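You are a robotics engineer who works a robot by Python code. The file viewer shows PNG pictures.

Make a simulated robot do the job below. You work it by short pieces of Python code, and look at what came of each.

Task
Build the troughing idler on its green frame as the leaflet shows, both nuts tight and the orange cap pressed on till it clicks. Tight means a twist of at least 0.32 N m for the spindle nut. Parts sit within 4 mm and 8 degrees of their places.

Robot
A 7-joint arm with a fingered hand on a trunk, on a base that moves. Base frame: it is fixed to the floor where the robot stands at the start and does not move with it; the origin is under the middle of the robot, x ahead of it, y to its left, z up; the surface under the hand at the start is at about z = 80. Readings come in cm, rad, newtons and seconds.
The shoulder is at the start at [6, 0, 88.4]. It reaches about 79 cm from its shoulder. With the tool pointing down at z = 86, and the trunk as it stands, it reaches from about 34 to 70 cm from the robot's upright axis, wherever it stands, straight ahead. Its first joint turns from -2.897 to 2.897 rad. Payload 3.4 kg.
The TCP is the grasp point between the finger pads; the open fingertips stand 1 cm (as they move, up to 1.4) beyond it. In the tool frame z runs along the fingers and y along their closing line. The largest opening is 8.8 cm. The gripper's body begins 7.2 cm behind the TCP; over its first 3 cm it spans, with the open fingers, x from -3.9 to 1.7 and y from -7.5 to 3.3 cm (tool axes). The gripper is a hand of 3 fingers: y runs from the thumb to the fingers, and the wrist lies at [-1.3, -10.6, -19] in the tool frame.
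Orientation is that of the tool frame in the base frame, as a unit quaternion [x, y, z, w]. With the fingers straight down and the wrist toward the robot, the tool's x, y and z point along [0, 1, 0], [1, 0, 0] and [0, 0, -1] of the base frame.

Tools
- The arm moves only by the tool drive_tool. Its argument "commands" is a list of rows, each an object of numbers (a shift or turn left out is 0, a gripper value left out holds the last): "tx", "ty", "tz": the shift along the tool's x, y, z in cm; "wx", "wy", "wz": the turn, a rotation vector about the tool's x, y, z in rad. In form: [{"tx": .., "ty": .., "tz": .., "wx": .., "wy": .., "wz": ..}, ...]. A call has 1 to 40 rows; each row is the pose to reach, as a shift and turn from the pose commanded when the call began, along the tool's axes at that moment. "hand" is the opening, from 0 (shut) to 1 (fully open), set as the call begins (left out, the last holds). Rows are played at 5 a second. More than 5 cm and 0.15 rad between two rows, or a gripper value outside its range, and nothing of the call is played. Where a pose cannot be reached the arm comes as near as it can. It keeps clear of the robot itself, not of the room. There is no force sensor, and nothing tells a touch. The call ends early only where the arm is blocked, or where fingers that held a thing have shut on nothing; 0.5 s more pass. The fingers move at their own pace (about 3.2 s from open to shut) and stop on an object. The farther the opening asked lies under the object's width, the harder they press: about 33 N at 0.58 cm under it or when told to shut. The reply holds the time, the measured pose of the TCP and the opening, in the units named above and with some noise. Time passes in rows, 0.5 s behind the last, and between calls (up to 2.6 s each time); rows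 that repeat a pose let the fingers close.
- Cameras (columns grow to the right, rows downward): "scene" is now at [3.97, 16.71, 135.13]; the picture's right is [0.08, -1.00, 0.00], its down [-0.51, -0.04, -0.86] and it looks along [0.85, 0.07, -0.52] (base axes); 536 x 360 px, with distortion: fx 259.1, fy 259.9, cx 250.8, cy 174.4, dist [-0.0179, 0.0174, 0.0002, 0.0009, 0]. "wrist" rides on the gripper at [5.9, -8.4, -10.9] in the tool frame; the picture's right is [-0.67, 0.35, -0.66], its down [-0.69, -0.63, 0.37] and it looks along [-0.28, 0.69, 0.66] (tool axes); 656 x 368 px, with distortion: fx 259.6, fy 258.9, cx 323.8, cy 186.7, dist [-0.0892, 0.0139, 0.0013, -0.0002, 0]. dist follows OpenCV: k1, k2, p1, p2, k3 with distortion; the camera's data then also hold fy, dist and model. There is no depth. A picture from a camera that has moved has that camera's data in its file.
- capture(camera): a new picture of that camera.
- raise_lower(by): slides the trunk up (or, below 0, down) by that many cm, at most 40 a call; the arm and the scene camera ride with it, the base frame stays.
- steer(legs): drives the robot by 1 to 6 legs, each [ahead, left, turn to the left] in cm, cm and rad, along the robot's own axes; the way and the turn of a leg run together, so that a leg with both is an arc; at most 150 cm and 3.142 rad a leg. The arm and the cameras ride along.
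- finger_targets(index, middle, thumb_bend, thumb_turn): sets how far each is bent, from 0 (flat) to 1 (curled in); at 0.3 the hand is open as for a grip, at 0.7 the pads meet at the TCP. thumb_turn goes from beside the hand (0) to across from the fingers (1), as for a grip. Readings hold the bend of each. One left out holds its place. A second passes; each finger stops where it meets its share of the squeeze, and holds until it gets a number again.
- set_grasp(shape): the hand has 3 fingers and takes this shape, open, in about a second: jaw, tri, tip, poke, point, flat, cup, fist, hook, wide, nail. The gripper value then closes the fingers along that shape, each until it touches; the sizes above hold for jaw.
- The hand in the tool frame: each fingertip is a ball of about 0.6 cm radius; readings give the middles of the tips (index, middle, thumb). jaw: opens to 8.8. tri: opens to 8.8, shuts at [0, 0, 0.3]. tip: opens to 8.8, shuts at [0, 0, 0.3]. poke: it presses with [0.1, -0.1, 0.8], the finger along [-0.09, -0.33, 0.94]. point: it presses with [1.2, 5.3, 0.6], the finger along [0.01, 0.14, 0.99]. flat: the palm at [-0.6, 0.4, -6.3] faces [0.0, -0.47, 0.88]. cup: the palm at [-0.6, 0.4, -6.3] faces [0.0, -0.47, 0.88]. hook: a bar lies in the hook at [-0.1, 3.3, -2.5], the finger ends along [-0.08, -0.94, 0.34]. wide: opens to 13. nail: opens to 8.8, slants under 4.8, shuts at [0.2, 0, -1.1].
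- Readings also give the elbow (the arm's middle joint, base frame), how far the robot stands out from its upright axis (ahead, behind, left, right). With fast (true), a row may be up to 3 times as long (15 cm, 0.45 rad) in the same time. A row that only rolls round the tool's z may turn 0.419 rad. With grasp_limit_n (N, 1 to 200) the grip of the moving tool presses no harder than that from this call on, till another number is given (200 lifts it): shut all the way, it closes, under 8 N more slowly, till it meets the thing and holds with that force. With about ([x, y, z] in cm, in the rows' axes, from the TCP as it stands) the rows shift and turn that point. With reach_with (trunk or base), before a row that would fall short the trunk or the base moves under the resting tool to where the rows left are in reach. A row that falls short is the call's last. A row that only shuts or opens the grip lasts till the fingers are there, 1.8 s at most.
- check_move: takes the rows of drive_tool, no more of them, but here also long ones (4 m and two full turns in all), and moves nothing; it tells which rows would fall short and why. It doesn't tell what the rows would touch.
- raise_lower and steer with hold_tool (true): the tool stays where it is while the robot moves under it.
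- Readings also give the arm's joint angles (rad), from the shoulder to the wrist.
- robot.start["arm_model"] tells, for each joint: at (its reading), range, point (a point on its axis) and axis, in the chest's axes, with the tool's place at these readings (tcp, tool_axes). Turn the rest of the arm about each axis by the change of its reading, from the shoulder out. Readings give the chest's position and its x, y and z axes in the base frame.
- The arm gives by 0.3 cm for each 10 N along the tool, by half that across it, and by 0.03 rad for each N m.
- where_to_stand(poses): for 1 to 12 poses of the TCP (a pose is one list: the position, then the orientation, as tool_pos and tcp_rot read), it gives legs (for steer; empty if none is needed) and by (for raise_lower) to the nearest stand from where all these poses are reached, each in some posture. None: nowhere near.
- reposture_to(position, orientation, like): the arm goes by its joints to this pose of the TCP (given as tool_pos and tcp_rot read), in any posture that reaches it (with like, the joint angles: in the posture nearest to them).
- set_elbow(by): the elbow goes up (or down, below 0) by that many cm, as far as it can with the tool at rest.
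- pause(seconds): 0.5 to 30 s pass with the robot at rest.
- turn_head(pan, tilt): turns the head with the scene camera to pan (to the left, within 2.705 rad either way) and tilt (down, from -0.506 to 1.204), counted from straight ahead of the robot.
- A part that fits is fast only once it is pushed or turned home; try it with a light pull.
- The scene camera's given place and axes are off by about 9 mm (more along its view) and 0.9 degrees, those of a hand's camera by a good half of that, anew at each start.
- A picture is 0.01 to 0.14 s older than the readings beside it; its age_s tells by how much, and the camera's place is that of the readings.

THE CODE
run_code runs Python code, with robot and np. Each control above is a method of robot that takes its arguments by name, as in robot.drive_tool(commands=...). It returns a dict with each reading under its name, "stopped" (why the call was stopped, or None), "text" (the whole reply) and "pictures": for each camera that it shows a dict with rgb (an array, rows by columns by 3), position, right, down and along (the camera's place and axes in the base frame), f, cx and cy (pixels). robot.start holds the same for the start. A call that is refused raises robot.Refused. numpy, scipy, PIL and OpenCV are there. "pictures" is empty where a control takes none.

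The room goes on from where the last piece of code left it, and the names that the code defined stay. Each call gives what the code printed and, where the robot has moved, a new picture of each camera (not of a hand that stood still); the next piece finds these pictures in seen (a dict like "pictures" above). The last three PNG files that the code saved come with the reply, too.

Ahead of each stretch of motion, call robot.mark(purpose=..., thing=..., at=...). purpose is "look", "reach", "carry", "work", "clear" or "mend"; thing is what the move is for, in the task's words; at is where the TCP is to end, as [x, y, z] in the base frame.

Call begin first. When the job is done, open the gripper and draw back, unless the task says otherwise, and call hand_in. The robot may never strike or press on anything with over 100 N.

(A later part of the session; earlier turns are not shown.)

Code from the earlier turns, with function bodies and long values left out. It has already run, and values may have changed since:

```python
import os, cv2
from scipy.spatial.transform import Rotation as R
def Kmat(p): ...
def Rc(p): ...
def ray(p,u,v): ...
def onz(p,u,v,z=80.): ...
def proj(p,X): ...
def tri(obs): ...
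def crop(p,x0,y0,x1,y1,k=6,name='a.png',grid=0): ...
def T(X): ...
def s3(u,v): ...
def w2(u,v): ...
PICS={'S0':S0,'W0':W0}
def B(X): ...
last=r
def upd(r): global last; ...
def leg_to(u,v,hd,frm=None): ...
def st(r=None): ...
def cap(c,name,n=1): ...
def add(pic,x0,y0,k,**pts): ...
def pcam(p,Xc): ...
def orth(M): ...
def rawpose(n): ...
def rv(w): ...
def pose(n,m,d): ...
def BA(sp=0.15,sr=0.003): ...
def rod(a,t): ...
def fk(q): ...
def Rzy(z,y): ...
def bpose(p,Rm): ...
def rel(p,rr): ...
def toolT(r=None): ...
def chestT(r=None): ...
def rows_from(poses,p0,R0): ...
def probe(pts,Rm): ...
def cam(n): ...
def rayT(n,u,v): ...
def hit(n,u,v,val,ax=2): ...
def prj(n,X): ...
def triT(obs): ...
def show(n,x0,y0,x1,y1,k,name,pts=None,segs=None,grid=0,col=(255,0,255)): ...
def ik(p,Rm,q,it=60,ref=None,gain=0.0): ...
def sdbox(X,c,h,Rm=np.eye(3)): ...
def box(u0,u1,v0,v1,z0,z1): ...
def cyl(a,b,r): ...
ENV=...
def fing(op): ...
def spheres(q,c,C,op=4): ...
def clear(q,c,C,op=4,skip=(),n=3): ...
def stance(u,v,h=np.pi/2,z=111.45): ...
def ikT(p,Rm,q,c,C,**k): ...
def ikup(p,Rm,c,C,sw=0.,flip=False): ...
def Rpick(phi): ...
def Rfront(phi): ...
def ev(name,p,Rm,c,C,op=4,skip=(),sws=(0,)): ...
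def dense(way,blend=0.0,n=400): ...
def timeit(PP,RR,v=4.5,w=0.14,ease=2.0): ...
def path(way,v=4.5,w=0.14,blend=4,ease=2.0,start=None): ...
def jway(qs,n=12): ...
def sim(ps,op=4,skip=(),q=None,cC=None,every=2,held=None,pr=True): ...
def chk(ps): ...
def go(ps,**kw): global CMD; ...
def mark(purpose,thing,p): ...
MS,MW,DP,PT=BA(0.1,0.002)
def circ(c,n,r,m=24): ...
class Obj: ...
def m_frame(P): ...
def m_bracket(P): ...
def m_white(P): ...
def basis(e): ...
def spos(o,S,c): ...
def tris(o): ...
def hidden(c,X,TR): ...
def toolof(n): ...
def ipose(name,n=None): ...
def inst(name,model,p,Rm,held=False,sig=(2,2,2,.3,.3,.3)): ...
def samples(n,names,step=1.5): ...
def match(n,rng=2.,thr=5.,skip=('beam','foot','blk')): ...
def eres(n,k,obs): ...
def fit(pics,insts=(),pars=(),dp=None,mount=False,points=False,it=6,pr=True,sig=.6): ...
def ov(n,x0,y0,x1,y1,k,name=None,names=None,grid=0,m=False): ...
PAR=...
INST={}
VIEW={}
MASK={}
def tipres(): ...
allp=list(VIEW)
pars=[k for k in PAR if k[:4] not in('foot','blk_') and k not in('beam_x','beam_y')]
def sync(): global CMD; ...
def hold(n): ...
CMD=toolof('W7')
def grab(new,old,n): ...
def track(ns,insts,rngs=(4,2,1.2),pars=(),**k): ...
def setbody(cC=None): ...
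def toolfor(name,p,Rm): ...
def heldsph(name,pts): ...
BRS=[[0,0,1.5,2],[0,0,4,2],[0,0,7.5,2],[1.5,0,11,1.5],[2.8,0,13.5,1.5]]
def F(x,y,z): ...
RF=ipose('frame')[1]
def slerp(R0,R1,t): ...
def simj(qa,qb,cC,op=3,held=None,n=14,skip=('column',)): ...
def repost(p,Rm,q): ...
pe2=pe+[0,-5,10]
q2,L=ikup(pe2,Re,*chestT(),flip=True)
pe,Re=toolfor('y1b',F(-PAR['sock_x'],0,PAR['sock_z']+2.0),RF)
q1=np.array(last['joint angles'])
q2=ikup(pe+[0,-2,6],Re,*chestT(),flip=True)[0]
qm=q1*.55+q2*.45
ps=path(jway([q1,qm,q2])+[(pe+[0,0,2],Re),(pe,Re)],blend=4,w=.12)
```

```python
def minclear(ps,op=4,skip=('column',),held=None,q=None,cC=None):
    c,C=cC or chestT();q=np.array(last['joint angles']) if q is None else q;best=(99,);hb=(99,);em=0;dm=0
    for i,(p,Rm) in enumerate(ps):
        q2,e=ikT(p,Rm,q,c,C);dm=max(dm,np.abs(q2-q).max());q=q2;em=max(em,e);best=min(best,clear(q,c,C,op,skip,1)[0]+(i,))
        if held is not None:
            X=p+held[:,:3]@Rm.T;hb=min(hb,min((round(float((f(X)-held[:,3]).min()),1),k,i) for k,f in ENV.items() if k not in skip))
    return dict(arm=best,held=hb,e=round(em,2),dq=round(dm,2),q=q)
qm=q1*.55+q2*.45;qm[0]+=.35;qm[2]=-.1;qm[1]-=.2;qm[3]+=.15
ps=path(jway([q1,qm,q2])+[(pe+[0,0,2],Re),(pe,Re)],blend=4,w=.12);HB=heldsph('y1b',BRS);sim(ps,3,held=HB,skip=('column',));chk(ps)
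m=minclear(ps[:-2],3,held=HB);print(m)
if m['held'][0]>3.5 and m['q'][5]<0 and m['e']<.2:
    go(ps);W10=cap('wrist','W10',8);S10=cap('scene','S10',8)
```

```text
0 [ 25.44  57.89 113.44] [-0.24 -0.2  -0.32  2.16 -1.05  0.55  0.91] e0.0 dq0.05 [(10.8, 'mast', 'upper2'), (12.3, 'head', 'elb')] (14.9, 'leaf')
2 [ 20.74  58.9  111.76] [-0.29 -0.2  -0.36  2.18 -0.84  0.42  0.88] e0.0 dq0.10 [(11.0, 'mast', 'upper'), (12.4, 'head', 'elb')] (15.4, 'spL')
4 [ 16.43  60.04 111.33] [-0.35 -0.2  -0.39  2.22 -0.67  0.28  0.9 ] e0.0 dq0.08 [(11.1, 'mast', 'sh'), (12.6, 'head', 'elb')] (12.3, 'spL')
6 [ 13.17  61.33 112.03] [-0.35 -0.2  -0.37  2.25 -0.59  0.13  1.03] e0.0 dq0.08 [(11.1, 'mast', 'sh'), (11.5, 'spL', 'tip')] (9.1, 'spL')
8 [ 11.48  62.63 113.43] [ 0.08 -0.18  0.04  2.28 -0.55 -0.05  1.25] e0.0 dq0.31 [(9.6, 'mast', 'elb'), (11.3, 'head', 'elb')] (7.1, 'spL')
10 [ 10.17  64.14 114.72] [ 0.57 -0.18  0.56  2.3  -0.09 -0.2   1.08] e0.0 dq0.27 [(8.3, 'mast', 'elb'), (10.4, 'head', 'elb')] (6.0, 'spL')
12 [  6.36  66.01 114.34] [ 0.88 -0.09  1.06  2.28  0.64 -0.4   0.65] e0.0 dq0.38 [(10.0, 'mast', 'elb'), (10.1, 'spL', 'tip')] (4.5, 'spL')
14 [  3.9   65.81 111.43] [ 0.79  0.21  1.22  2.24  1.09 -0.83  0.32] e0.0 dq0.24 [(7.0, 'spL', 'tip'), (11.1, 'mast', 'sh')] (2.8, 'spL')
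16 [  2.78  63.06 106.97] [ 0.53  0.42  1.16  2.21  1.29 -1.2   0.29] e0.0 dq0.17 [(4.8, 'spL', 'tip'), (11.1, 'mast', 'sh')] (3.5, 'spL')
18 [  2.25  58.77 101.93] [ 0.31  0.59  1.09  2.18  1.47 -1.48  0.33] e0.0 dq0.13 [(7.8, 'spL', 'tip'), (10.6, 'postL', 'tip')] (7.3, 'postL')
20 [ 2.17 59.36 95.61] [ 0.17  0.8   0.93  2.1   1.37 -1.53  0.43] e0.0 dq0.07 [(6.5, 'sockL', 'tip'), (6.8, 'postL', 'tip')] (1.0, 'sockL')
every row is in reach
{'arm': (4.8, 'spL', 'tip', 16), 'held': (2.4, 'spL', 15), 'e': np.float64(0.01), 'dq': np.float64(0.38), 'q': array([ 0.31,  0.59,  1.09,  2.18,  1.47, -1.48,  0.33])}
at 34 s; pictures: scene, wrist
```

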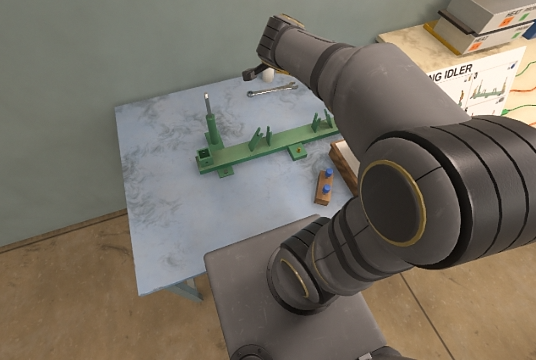

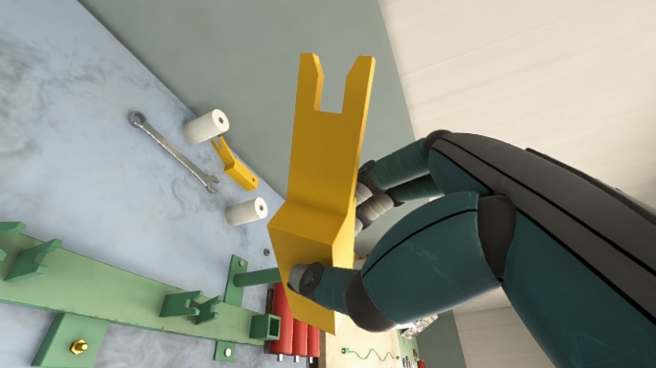

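```python
res=[]
for dv,dz in ((-4,6),(-5,8)):
  q2=ikup(pe+[0,dv,dz],Re,*chestT(),sw=-.3,flip=True)[0]
  for a in (-.2,0,.2):
    for b,c_ in((-.15,.12),(-.25,.15),(-.2,.22)):
        qm=q1*.55+q2*.45;qm[0]+=a;qm[1]+=b;qm[3]+=c_
        pp=path(jway([q1,qm,q2])+[(pe+[0,0,2],Re),(pe,Re)],blend=4,w=.12);m=minclear(pp[:-2],3,held=HB);res.append((m,pp));print(len(res)-1,dv,a,b,len(pp),m)
```

```text
0 -4 -0.2 -0.15 25 {'arm': (8.6, 'spL', 'tip', 5), 'held': (5.7, 'spL', 5), 'e': np.float64(0.01), 'dq': np.float64(0.39), 'q': array([ 0.16,  0.47,  0.96,  2.22,  1.59, -1.4 ,  0.38])}
1 -4 -0.2 -0.25 25 {'arm': (5.9, 'mast', 'elb', 10), 'held': (6.6, 'spL', 5), 'e': np.float64(0.01), 'dq': np.float64(0.34), 'q': array([ 0.3 ,  0.59,  1.13,  2.23,  1.5 , -1.52,  0.38])}
2 -4 -0.2 -0.2 25 {'arm': (7.3, 'mast', 'elb', 10), 'held': (6.6, 'spL', 5), 'e': np.float64(0.01), 'dq': np.float64(0.38), 'q': array([ 0.24,  0.54,  1.06,  2.22,  1.54, -1.47,  0.38])}
3 -4 0 -0.15 23 {'arm': (7.6, 'spL', 'tip', 17), 'held': (4.6, 'spL', 6), 'e': np.float64(0.0), 'dq': np.float64(0.51), 'q': array([ 0.24,  0.52,  1.05,  2.23,  1.54, -1.46,  0.38])}
4 -4 0 -0.25 24 {'arm': (3.6, 'mast', 'elb', 18), 'held': (6.0, 'spL', 6), 'e': np.float64(0.01), 'dq': np.float64(0.34), 'q': array([ 1.5 , -0.49,  2.15,  2.22,  2.15, -0.78,  0.18])}
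5 -4 0 -0.2 23 {'arm': (7.2, 'mast', 'elb', 9), 'held': (5.8, 'spL', 6), 'e': np.float64(0.01), 'dq': np.float64(0.49), 'q': array([ 0.31,  0.6 ,  1.14,  2.23,  1.5 , -1.53,  0.38])}
6 -4 0.2 -0.15 22 {'arm': (5.7, 'spL', 'tip', 16), 'held': (3.1, 'spL', 9), 'e': np.float64(0.01), 'dq': np.float64(0.55), 'q': array([ 0.3 ,  0.58,  1.12,  2.22,  1.5 , -1.51,  0.38])}
7 -4 0.2 -0.25 22 {'arm': (2.0, 'mast', 'elb', 16), 'held': (4.6, 'spL', 15), 'e': np.float64(0.01), 'dq': np.float64(0.47), 'q': array([ 1.43, -0.54,  2.07,  2.22,  2.21, -0.74,  0.13])}
8 -4 0.2 -0.2 22 {'arm': (3.6, 'mast', 'elb', 16), 'held': (3.0, 'spL', 10), 'e': np.float64(0.01), 'dq': np.float64(0.52), 'q': array([ 1.48, -0.51,  2.13,  2.22,  2.16, -0.77,  0.17])}
9 -5 -0.2 -0.15 26 {'arm': (7.4, 'mast', 'elb', 10), 'held': (5.9, 'spL', 5), 'e': np.float64(0.01), 'dq': np.float64(0.42), 'q': array([ 0.26,  0.56,  1.08,  2.21,  1.56, -1.5 ,  0.37])}
10 -5 -0.2 -0.25 26 {'arm': (-2.2, 'mast', 'elb', 18), 'held': (6.7, 'sockL', 23), 'e': np.float64(0.01), 'dq': np.float64(0.37), 'q': array([ 1.39, -0.58,  2.02,  2.21,  2.32, -0.73,  0.05])}
11 -5 -0.2 -0.2 25 {'arm': (1.7, 'mast', 'elb', 18), 'held': (6.7, 'spL', 5), 'e': np.float64(0.01), 'dq': np.float64(0.4), 'q': array([ 1.44, -0.52,  2.09,  2.21,  2.24, -0.78,  0.1 ])}
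12 -5 0 -0.15 24 {'arm': (7.7, 'mast', 'elb', 9), 'held': (4.9, 'spL', 6), 'e': np.float64(0.0), 'dq': np.float64(0.53), 'q': array([ 0.31,  0.6 ,  1.14,  2.21,  1.53, -1.54,  0.37])}
13 -5 0 -0.25 24 {'arm': (-2.9, 'mast', 'upper2', 20), 'held': (6.3, 'spL', 6), 'e': np.float64(0.01), 'dq': np.float64(0.52), 'q': array([ 1.16, -1.46,  1.57,  2.21,  0.73,  0.69,  1.96])}
14 -5 0 -0.2 24 {'arm': (-0.8, 'mast', 'elb', 17), 'held': (5.9, 'spL', 6), 'e': np.float64(0.01), 'dq': np.float64(0.51), 'q': array([ 1.4 , -0.58,  2.04,  2.21,  2.31, -0.74,  0.06])}
15 -5 0.2 -0.15 22 {'arm': (3.7, 'mast', 'elb', 16), 'held': (3.7, 'spL', 8), 'e': np.float64(0.01), 'dq': np.float64(0.47), 'q': array([ 1.47, -0.5 ,  2.12,  2.21,  2.21, -0.8 ,  0.12])}
16 -5 0.2 -0.25 23 {'arm': (-2.7, 'mast', 'upper2', 19), 'held': (5.2, 'spL', 16), 'e': np.float64(0.01), 'dq': np.float64(0.5), 'q': array([ 1.17, -1.46,  1.57,  2.21,  0.73,  0.69,  1.96])}
17 -5 0.2 -0.2 22 {'arm': (-2.7, 'mast', 'upper2', 18), 'held': (3.7, 'spL', 9), 'e': np.float64(0.01), 'dq': np.float64(0.51), 'q': array([ 1.16, -1.46,  1.57,  2.21,  0.73,  0.69,  1.96])}
at 34 s; pictures: none, as the robot has not moved
```

```python
ps=res[0][1];r=robot.check_move(commands=rows_from(ps+[(pe-[0,0,6],Re)],*CMD));print(r['text'])
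if r['text'].startswith('every'):
    go(ps);W10=cap('wrist','W10',8);S10=cap('scene','S10',8)
```

```text
every row is in reach
fingertips at the last pose, as now bent (base frame): [[43.1, 42.0, 89.8], [42.4, 41.2, 88.7], [40.1, 44.1, 89.5]]
!! ["joints allow a turn about the tool's z of: [5.411, -6.283]"]
stop None | tcpT [ 2.1  59.39 95.36] open 1.94 | robotT [13.15 11.16] 1.573 chest z 111.48 | q [0.024, 0.691, 0.757, 2.101, 1.463, -1.407, 0.457] t 39.8
  err [-0.07  0.03 -0.25] deg [ 0.1   0.03 -0.11] elbow [ 11.38  35.63 129.8 ] tips [[0.55, 1.76, 0.31], [-0.93, 1.67, 0.23], [0.25, -1.91, 0.16]]
at 40 s; pictures: scene, wrist
```

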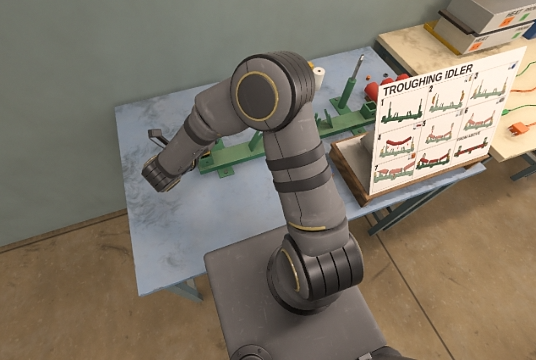

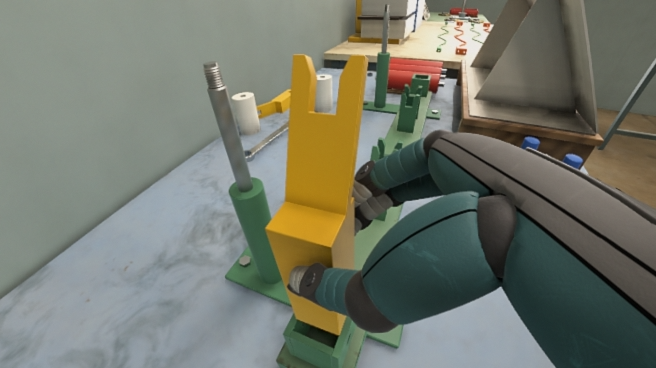

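```python
inst('y1c','bracket',*ipose('y1a'),True);VIEW['W10']=['y1c','frame','y2','wh1','wh2'];MASK['W10']=MASK['W8'];track(['W10'],['y1c'],(8,6,4,2,1.2))
def inF(name,n):
    p,Rm=ipose(name,n);pf,Rf=ipose('frame');return Rf.T@(p-pf),Rf.T@Rm
def rep(name,n,Rt=np.eye(3)):
    p,Rm=inF(name,n);print(name,n,'in frame',p,'rot',np.degrees(R.from_matrix(Rm@Rt.T).as_rotvec()),'DP',DP[n][:3],np.degrees(DP[n][3:]))
rep('y1c','W10')
allp+=['W8','W9','W10']
for rng in (1.5,1.2):
    for n in allp: match(n,rng)
    fit(allp,list(INST),pars,mount=True,points=True,it=3,pr=rng==1.2)
rep('y1c','W10')
ov('W10',190,180,420,368,6,'a.png');ov('W10',180,0,460,180,5,'b.png');
```

```text
W10/y1c n423 0.23; W10/frame n538 0.26; W10/y2 n64 0.09; W10/wh1 n69 0.17; W10/wh2 n41 0.21;
y1c [-4.71 -0.33  4.41] rot [-1.18  0.67  0.82] sd [0.01 0.01 0.01 0.1  0.06 0.08]
y1c W10 in frame [-29.77  -0.32   8.93] rot [-1.54 -0.94  0.87] DP [ 0.03 -0.06  0.05] [ 0.    0.07 -0.12]
S0/frame n242 0.13; S0/y2 n51 0.13; S0/wh1 n42 0.26; S0/wh2 n41 0.14; S2/frame n418 0.15; S2/y1 n78 0.10; S2/y2 n51 0.09; S2/wh1 n58 0.14; S2/wh2 n50 0.09; S3/frame n216 0.14; S3/y2 n26 0.18; S3/wh1 n48 0.18; S3/wh2 n13 0.07; S4/frame n213 0.20; S4/y1 n55 0.07; S4/y2 n43 0.10; S4/wh1 n51 0.21; S4/wh2 n43 0.19; S7/frame n300 0.16; W0/frame n689 0.16; W0/y1 n124 0.14; W0/y2 n96 0.12; W0/wh1 n20 0.29; W0/wh2 n67 0.15; W5/frame n269 0.14; W5/y1 n14 0.16; W5/wh1 n30 0.19; W6/frame n255 0.19; W6/y1 n52 0.16; W6/wh2 n27 0.22; W7/y1 n475 0.23; W7/y2 n211 0.14; W7/wh1 n142 0.11; W7/wh2 n51 0.10; W8/y1a n467 0.23; W8/y2 n61 0.12; W8/wh1 n79 0.10; W8/wh2 n15 0.12; W9/y1b n433 0.21; W9/frame n415 0.17; W9/y2 n124 0.18; W9/wh1 n106 0.10; W9/wh2 n105 0.16; W10/y1c n423 0.17; W10/frame n553 0.22; W10/y2 n64 0.10; W10/wh1 n70 0.17; W10/wh2 n40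 0.19;
frame [31.97 59.73 80.04] rot [ 0.    0.   -0.01] sd [0.06 0.06 0.05 0.06]
y1 [44.67 77.19 81.52] rot [ 0.    0.   -0.09] sd [0.08 0.07 0.05 0.1 ]
y2 [55.71 91.7  81.51] rot [ 0.    0.   -0.19] sd [0.09 0.09 0.05 0.15]
wh1 [36.43 92.42 80.03] rot [0. 0. 0.] sd [0.07 0.07 0.05]
wh2 [52.33 81.35 80.03] rot [0. 0. 0.] sd [0.08 0.07 0.05]
y1a [-4.82 -0.23  4.31] rot [ 0.89 -0.03  1.06] sd [0.05 0.05 0.07 0.11 0.07 0.11]
y1b [-4.51 -0.39  4.49] rot [-1.42  2.18  2.35] sd [0.05 0.05 0.07 0.11 0.08 0.12]
y1c [-4.68 -0.34  4.37] rot [-1.19  0.68  0.88] sd [0.05 0.05 0.07 0.11 0.08 0.11]
beam_z 2.989(0.02), sock_x 29.983(0.03), sock_o 2.058(0.00), sock_i 1.559(0.00), sock_z 7.153(0.02), hole_z 5.224(0.04), hole_r 0.431(0.02), post_x 24.990(0.03), post_y 8.518(0.01), post_z 12.945(0.03), post_r 1.347(0.00), sp_z1 21.211(0.30), sp_r 0.561(0.00), sp_z2 22.537(0.04), sp_r2 0.399(0.01), fc_x 8.499(0.01), fc_z 7.825(0.03), fw_x 12.323(0.02), fw_z 8.575(0.03), f_t 0.596(0.01), f_w 1.477(0.00), al 0.434(0.00), slot_h 2.230(0.01), slot_w 0.608(0.00), slot_W 0.958(0.01), slot_c 1.435(0.01), b_a 1.482(0.00), b_L 8.910(0.02), b_hz 1.904(0.03), b_hr 0.435(0.01), b_fx 2.270(0.01), b_fz 12.506(0.03), w_L 7.994(0.02), w_r 2.254(0.01), w_hr 0.571(0.03)
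MS [-0.09 -0.12  0.7 ] [ 0.09  0.15 -0.22] MW [-0.24 -0.28  1.74] [-0.31  0.17  0.1 ]
y1c W10 in frame [-29.82  -0.34   8.95] rot [-1.44 -0.89  0.89] DP [ 0.02 -0.04  0.04] [ 0.1   0.08 -0.09]
at 40 s; pictures: a.png, b.png
```

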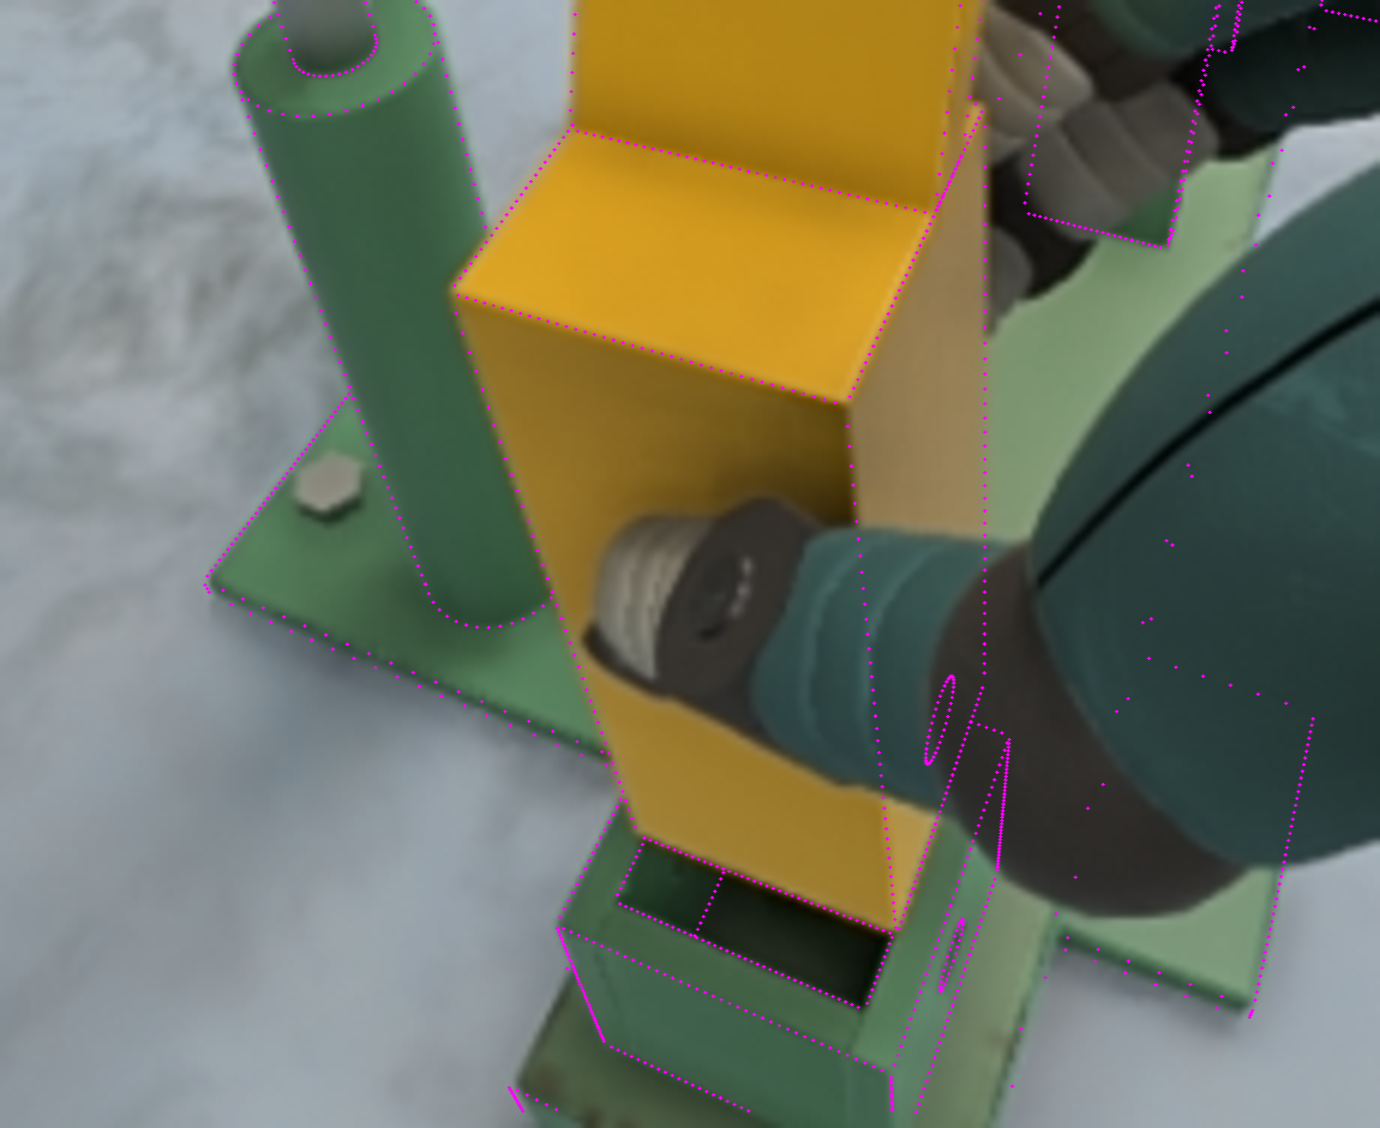

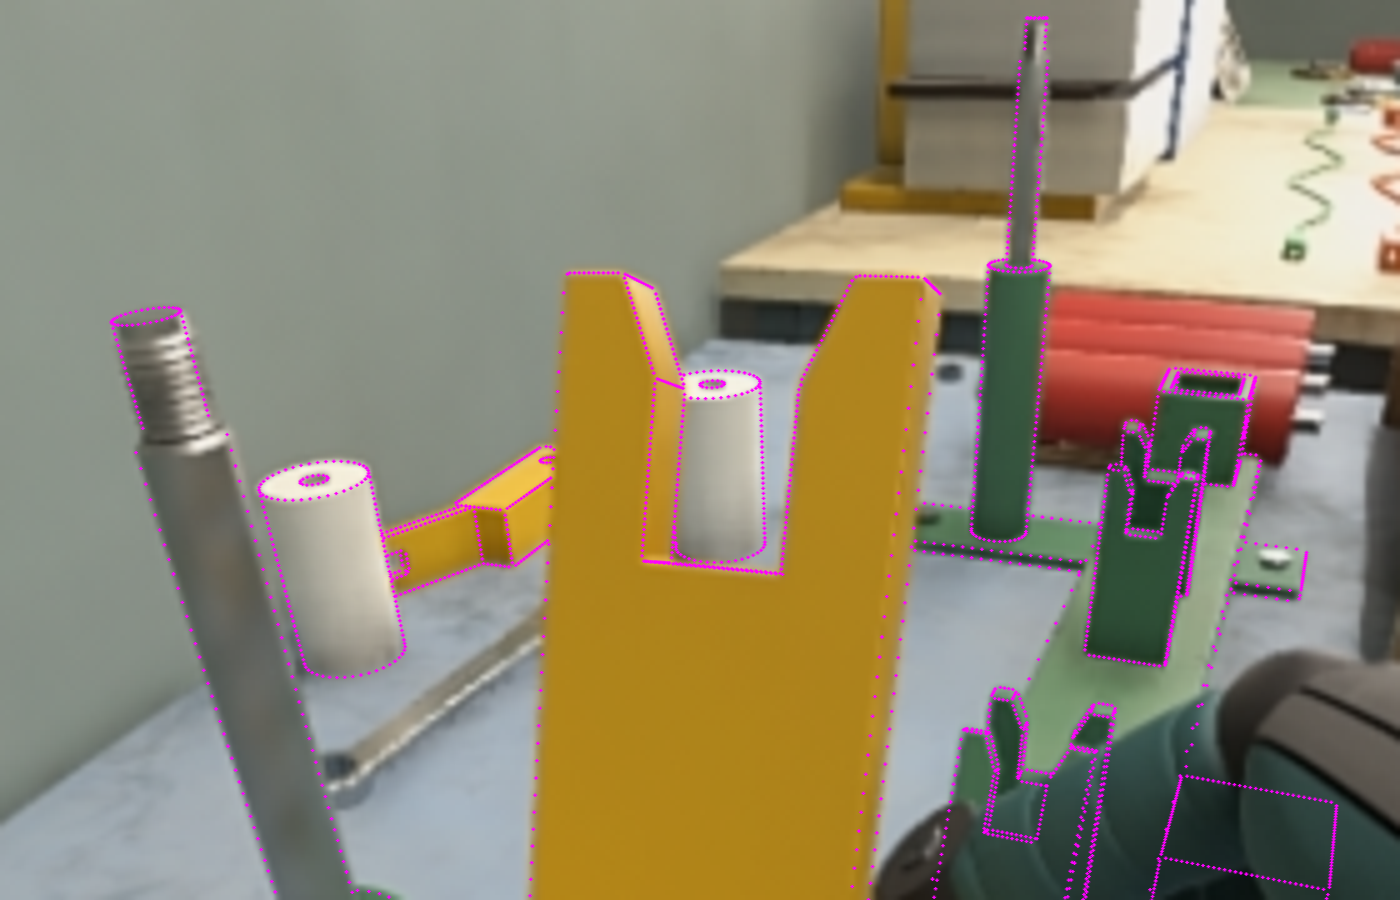

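```python
NW=[10]
def snap(view,mask=None,scene=False,n=8):
    NW[0]+=1;w='W%d'%NW[0];cap('wrist',w,n);VIEW[w]=list(view);MASK[w]=mask if mask is not None else fmask(w);RD[w]={k:v for k,v in last.items() if k!='pictures'}
    if scene: cap('scene','S%d'%NW[0],n);VIEW['S%d'%NW[0]]=list(view)
    return w
RD={}
def fmask(w):
    pt,Rt=toolof(w);t=np.array(last['fingertips']);out=[];c=cam(w)[0]
    for k,anchor in((0,[(424,133),(440,180)]),(1,[(424,160),(440,195)]),(2,[(365,262),(400,345)])):
        a=pt+Rt@t[k];b=pt+Rt@(t[k]*[1,.8,1]+([0,1.3,-1.3] if k<2 else [0,-1.3,-1.5]));b2=pt+Rt@(t[k]*[1,.6,1]+([.2,2.5,-2.8] if k<2 else [0,-1.9,-2.8]))
        P=np.r_[prj(w,circ(a,a-c,.72)),prj(w,circ(b,b-c,.85)),prj(w,circ(b2,b2-c,.9)),anchor];out.append(cv2.convexHull(P.astype(np.int32))[:,0].tolist())
    return out
def toward(name,n,pF,RFt=np.eye(3)):
    "commanded tool pose that brings the held part to this pose in the frame's axes"
    p,Rm=ipose(name,n);pf,Rf=ipose('frame');D=Rf@RFt@Rm.T;return pf+Rf@np.array(pF,float)+D@(CMD[0]-p),D@CMD[1]
def retrack(old,view,rngs=(4,2,1.2),mask=None,scene=False):
    new=old.split('_')[0]+'_%d'%(NW[0]+1);inst(new,INST[old]['model'],*ipose(old),True,sig=INST[old]['sig']);w=snap([new]+view,mask,scene);track([w],[new],rngs);return new,w
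BG=['frame','y2','wh1','wh2']
go(path([toward('y1c','W10',[-30.02,0,7.65])],v=1.)+[])
b,w=retrack('y1c',BG);rep(b,w)
ov(w,250,280,380,368,8,'a.png');
```

```text
!! ["joints allow a turn about the tool's z of: [5.585, -6.283]"]
stop None | tcpT [ 2.08 59.55 94.12] open 1.95 | robotT [13.15 11.16] 1.573 chest z 111.48 | q [-0.002, 0.738, 0.728, 2.089, 1.424, -1.417, 0.522] t 41.0
  err [ 0.01  0.01 -0.19] deg [ 0.17 -0.23  0.38] elbow [ 11.22  36.53 129.1 ] tips [[0.55, 1.76, 0.31], [-0.76, 1.71, 0.19], [0.06, -1.86, 0.19]]
W11/y1c_11 n342 0.20; W11/frame n569 0.21; W11/y2 n50 0.12; W11/wh1 n65 0.16; W11/wh2 n58 0.17;
y1c_11 [-4.77 -0.17  4.3 ] rot [-0.21 -0.96 -1.7 ] sd [0.01 0.01 0.01 0.11 0.07 0.1 ]
y1c_11 W11 in frame [-29.8   -0.11   7.68] rot [-0.9  -1.71  1.27] DP [ 0.13 -0.07  0.04] [0.05 0.06 0.03]
at 41 s; pictures: scene, wrist, a.png
```

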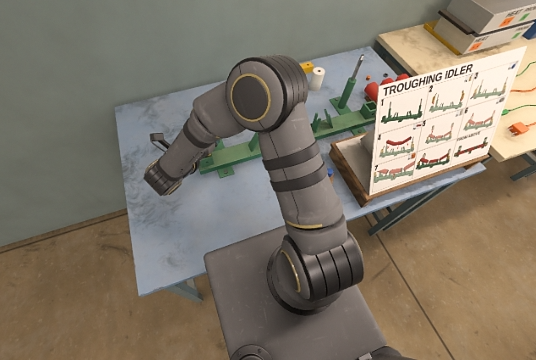

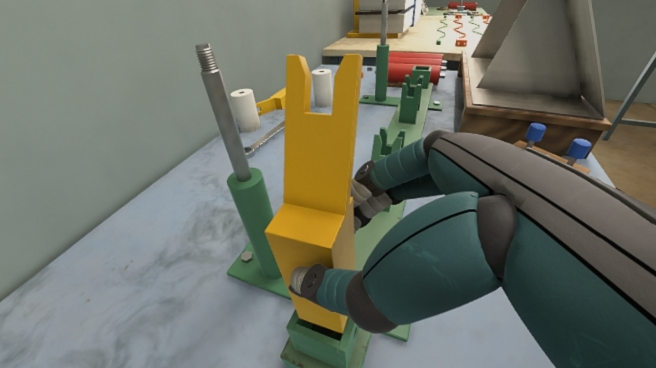

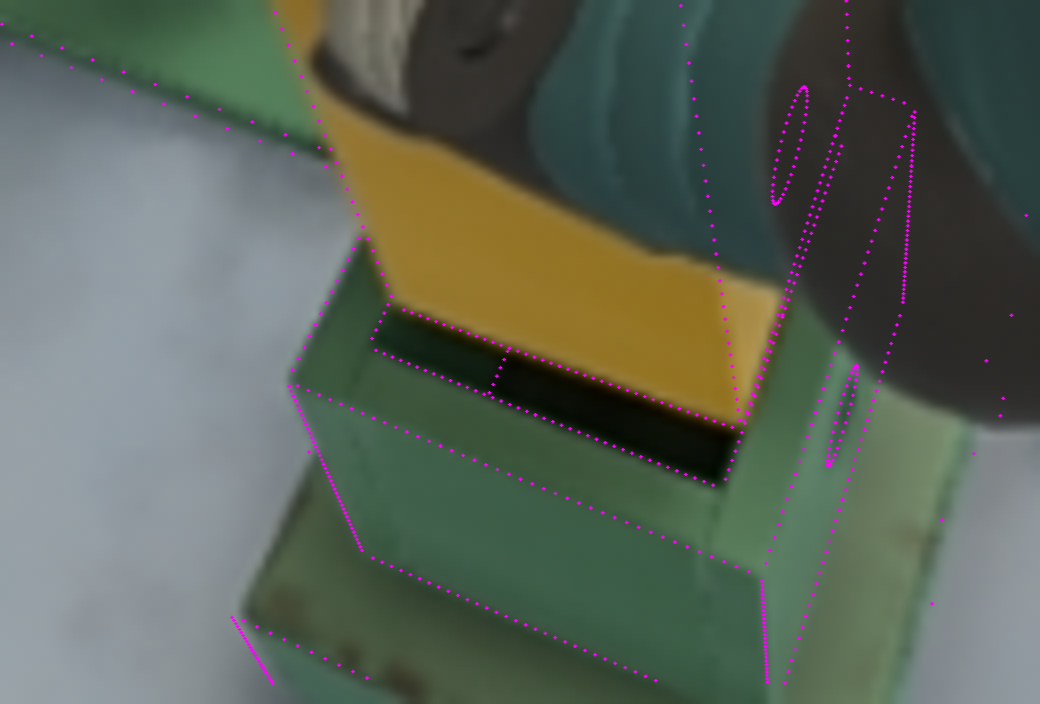

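```python
for i in range(2):
    upd(robot.pause(seconds=0.5));print(last['fingertips'],last['opening'],last['bend'])
    b,w=retrack(b,BG);rep(b,w)
```

```text
[[0.55, 1.76, 0.31], [-0.76, 1.71, 0.19], [0.06, -1.86, 0.19]] 1.95 [0.6, 0.61, 0.58, 1.0]
W12/y1c_12 n342 0.16; W12/frame n571 0.21; W12/y2 n51 0.12; W12/wh1 n66 0.16; W12/wh2 n60 0.18;
y1c_12 [-4.76 -0.18  4.28] rot [ 0.03  0.02 -0.08] sd [0.01 0.01 0.01 0.11 0.07 0.09]
y1c_12 W12 in frame [-29.81  -0.12   7.71] rot [-0.9  -1.74  1.34] DP [ 0.13 -0.06  0.04] [0.05 0.06 0.03]
[[0.55, 1.76, 0.31], [-0.76, 1.71, 0.19], [0.06, -1.86, 0.19]] 1.95 [0.6, 0.61, 0.58, 1.0]
W13/y1c_13 n340 0.15; W13/frame n579 0.21; W13/y2 n50 0.13; W13/wh1 n66 0.15; W13/wh2 n58 0.19;
y1c_13 [-4.75 -0.18  4.27] rot [ 0.03  0.02 -0.04] sd [0.01 0.01 0.01 0.11 0.06 0.09]
y1c_13 W13 in frame [-29.81  -0.12   7.72] rot [-0.88 -1.75  1.39] DP [ 0.13 -0.07  0.05] [0.05 0.06 0.04]
at 42 s; pictures: scene, wrist
```

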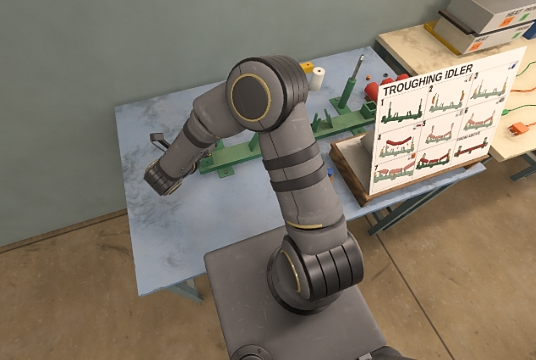

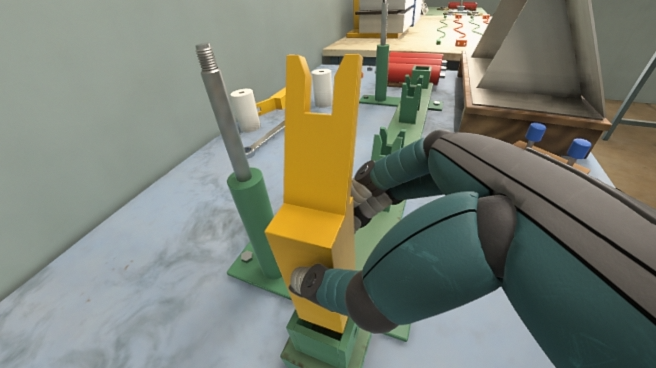

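```python
a=toward(b,w,[-30.0,0,7.6]);c_=toward(b,w,[-30.0,0,6.6])
go(path([a],v=1.)+[a]+path([c_],v=.35,start=a,ease=1))
b,w=retrack(b,BG);rep(b,w)
ov(w,250,280,380,368,8,'a.png');
```

```text
!! ["joints allow a turn about the tool's z of: [5.411, -6.283]"]
stop None | tcpT [ 2.05 59.63 92.93] open 1.95 | robotT [13.15 11.16] 1.573 chest z 111.48 | q [-0.012, 0.775, 0.712, 2.072, 1.415, -1.415, 0.574] t 44.0
  err [-0.04  0.07 -0.26] deg [-0.23 -0.17  0.11] elbow [ 10.62  37.2  127.91] tips [[0.55, 1.76, 0.31], [-0.76, 1.71, 0.19], [0.06, -1.86, 0.19]]
W14/y1c_14 n322 0.14; W14/frame n574 0.22; W14/y2 n69 0.15; W14/wh1 n63 0.13; W14/wh2 n50 0.34;
y1c_14 [-4.77 -0.18  4.26] rot [-0.02 -0.11  0.02] sd [0.01 0.03 0.02 0.13 0.1  0.14]
y1c_14 W14 in frame [-30.04  -0.01   6.61] rot [-0.33  0.1  -0.13] DP [0.2  0.02 0.13] [-0.01  0.09  0.06]
at 44 s; pictures: scene, wrist, a.png
```

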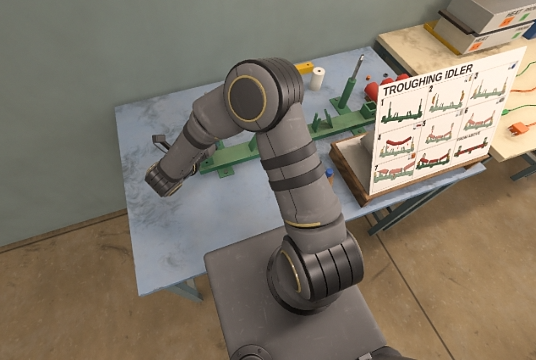

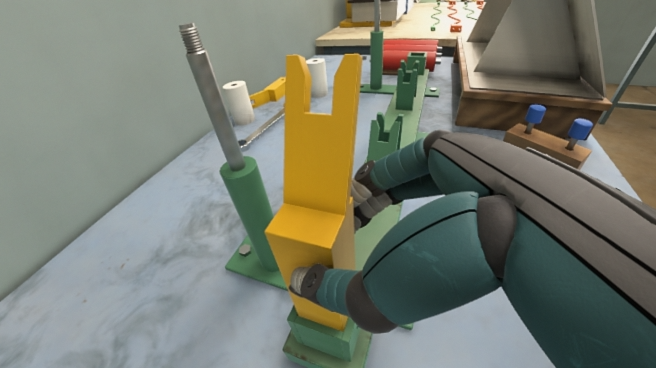

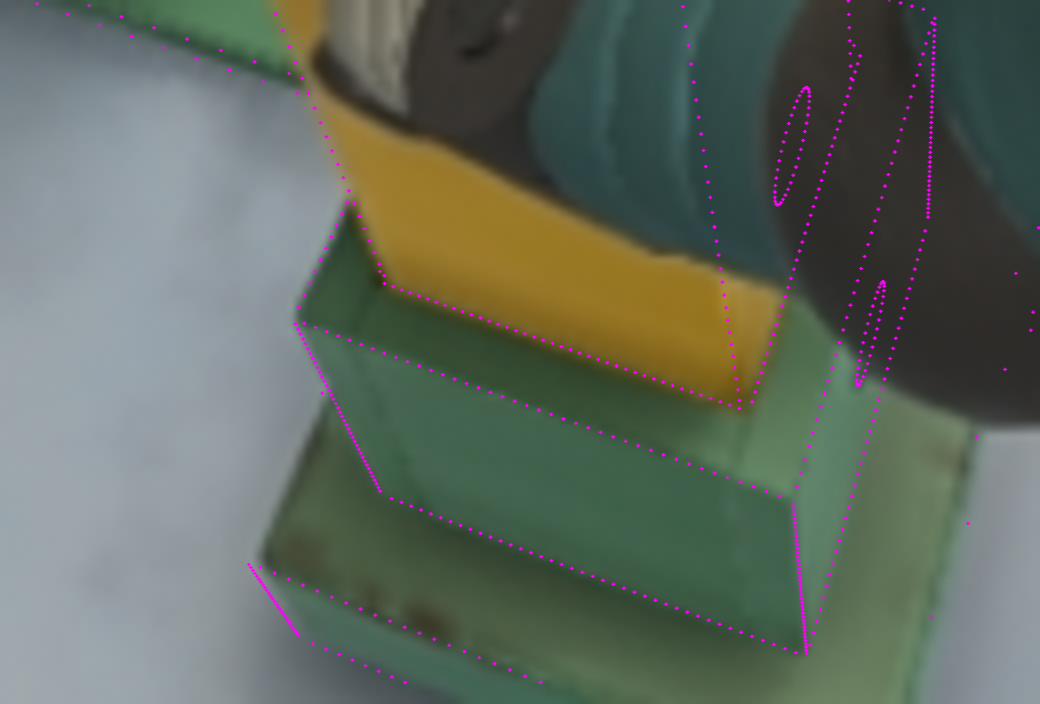

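```python
a=toward(b,w,[-29.99,0,2.8]);mark('work','yellow bracket',a[0])
go(path([a],v=.8)+[a])
b,w=retrack(b,BG);rep(b,w)
ov(w,200,30,440,368,3,'a.png');
```

```text
!! ["joints allow a turn about the tool's z of: [5.585, -6.283]"]
stop None | tcpT [ 2.2  59.44 89.6 ] open 1.95 | robotT [13.15 11.16] 1.573 chest z 111.44 | q [-0.063, 0.888, 0.646, 2.039, 1.342, -1.428, 0.661] t 45.5
  err [ 0.08 -0.09  0.22] deg [ 0.37 -0.37 -0.02] elbow [  9.85  38.8  125.73] tips [[0.54, 1.56, 0.29], [-0.76, 1.71, 0.19], [0.13, -1.94, 0.19]]
W15/y1c_15 n354 0.21; W15/frame n540 0.25; W15/y2 n72 0.18; W15/wh1 n59 0.10; W15/wh2 n46 0.38;
y1c_15 [-4.71 -0.21  4.24] rot [ 0.18 -0.33  0.26] sd [0.01 0.03 0.02 0.17 0.11 0.15]
y1c_15 W15 in frame [-29.96   0.     3.24] rot [ 0.14  0.22 -0.16] DP [ 0.08  0.01 -0.08] [-0.04  0.05 -0.03]
at 46 s; pictures: scene, wrist, a.png
```

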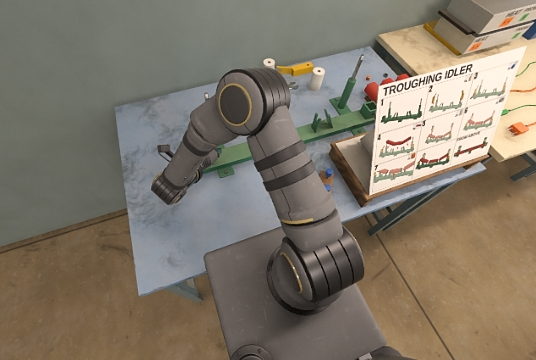

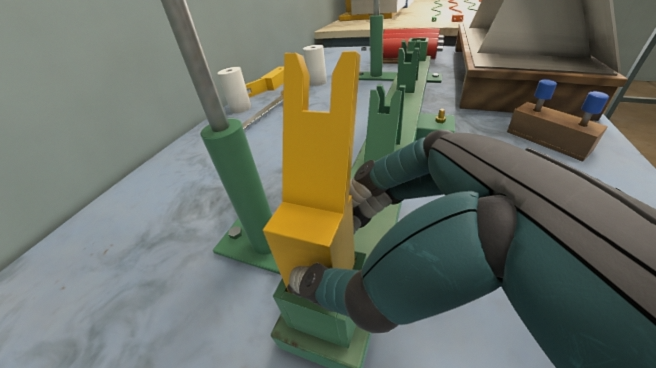

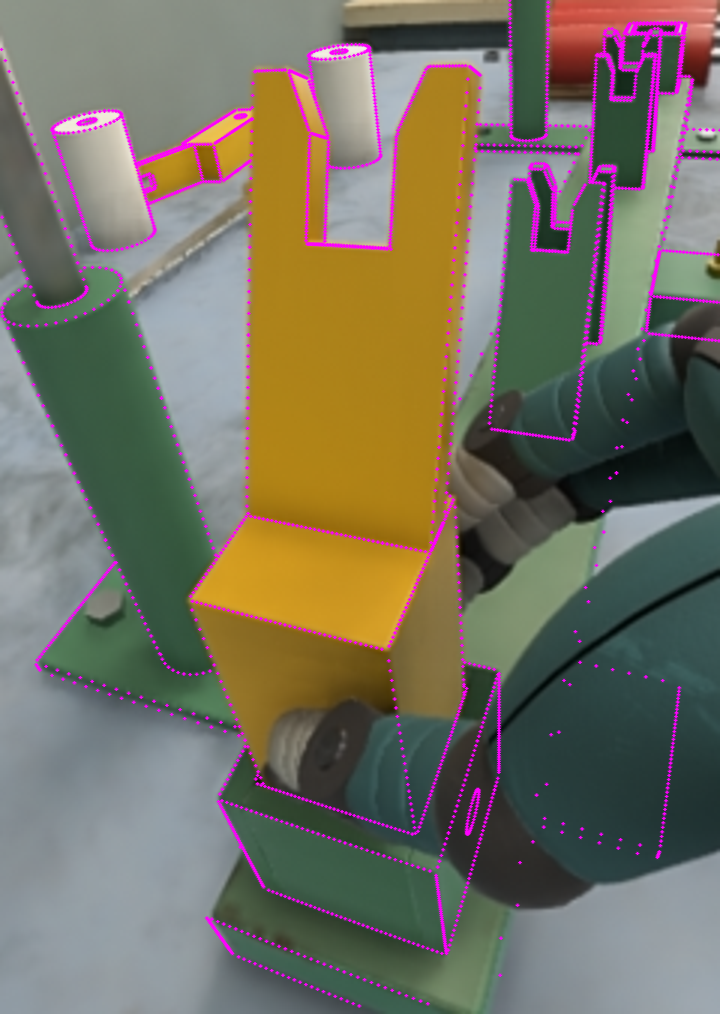

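```python
inst('yL','bracket',*ipose(b,w));ENV['yL']=box(.4,5.3,58.2,61.3,87,98)
Rn=CMD[1];pr_=CMD[0]+[0,0,.35];pb=pr_+[0,-6,5];mark('clear','yellow bracket',pb)
go([(pr_,Rn)]*5,hand=0.62)
go(path([(pb,Rn)],v=3.))
w=snap(['yL']+BG,scene=True);track([w],['yL']);rep('yL',w)
ov(w,130,30,440,368,3,'a.png');crop(PICS['W15'],440,0,656,170,6,'b.png',10);
```

```text
!! ["joints allow a turn about the tool's z of: [5.585, -6.283]"]
stop None | tcpT [ 2.17 59.44 89.67] open 5.48 | robotT [13.15 11.16] 1.573 chest z 111.42 | q [-0.059, 0.881, 0.648, 2.044, 1.349, -1.426, 0.656] t 47.0
  err [ 0.05 -0.09 -0.06] deg [ 0.   -0.32 -0.04] elbow [  9.93  38.57 126.02] tips [[0.52, 3.26, 0.36], [-0.9, 3.23, 0.26], [0.0, -3.53, 0.17]]
!! ["joints allow a turn about the tool's z of: [2.967, -1.222]"]
stop None | tcpT [ 2.25 53.41 94.79] open 5.45 | robotT [13.15 11.16] 1.573 chest z 111.44 | q [0.003, 0.654, 0.82, 2.286, 1.513, -1.47, 0.696] t 48.2
  err [ 0.12 -0.12  0.06] deg [ 0.   -0.32 -0.04] elbow [ 10.86  34.64 130.56] tips [[0.52, 3.26, 0.36], [-0.9, 3.23, 0.26], [0.01, -3.37, 0.27]]
W16/yL n322 0.22; W16/frame n577 0.20; W16/y2 n95 0.14; W16/wh1 n70 0.12; W16/wh2 n72 0.15;
yL [ 2.03 59.76 83.32] rot [ 0.14 -0.22  0.35] sd [0.03 0.04 0.03 0.19 0.18 0.18]
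yL W16 in frame [-29.94   0.03   3.28] rot [0.27 0.   0.19] DP [ 0.11 -0.01  0.04] [-0.    0.12  0.04]
at 48 s; pictures: scene, wrist, a.png, b.png
```

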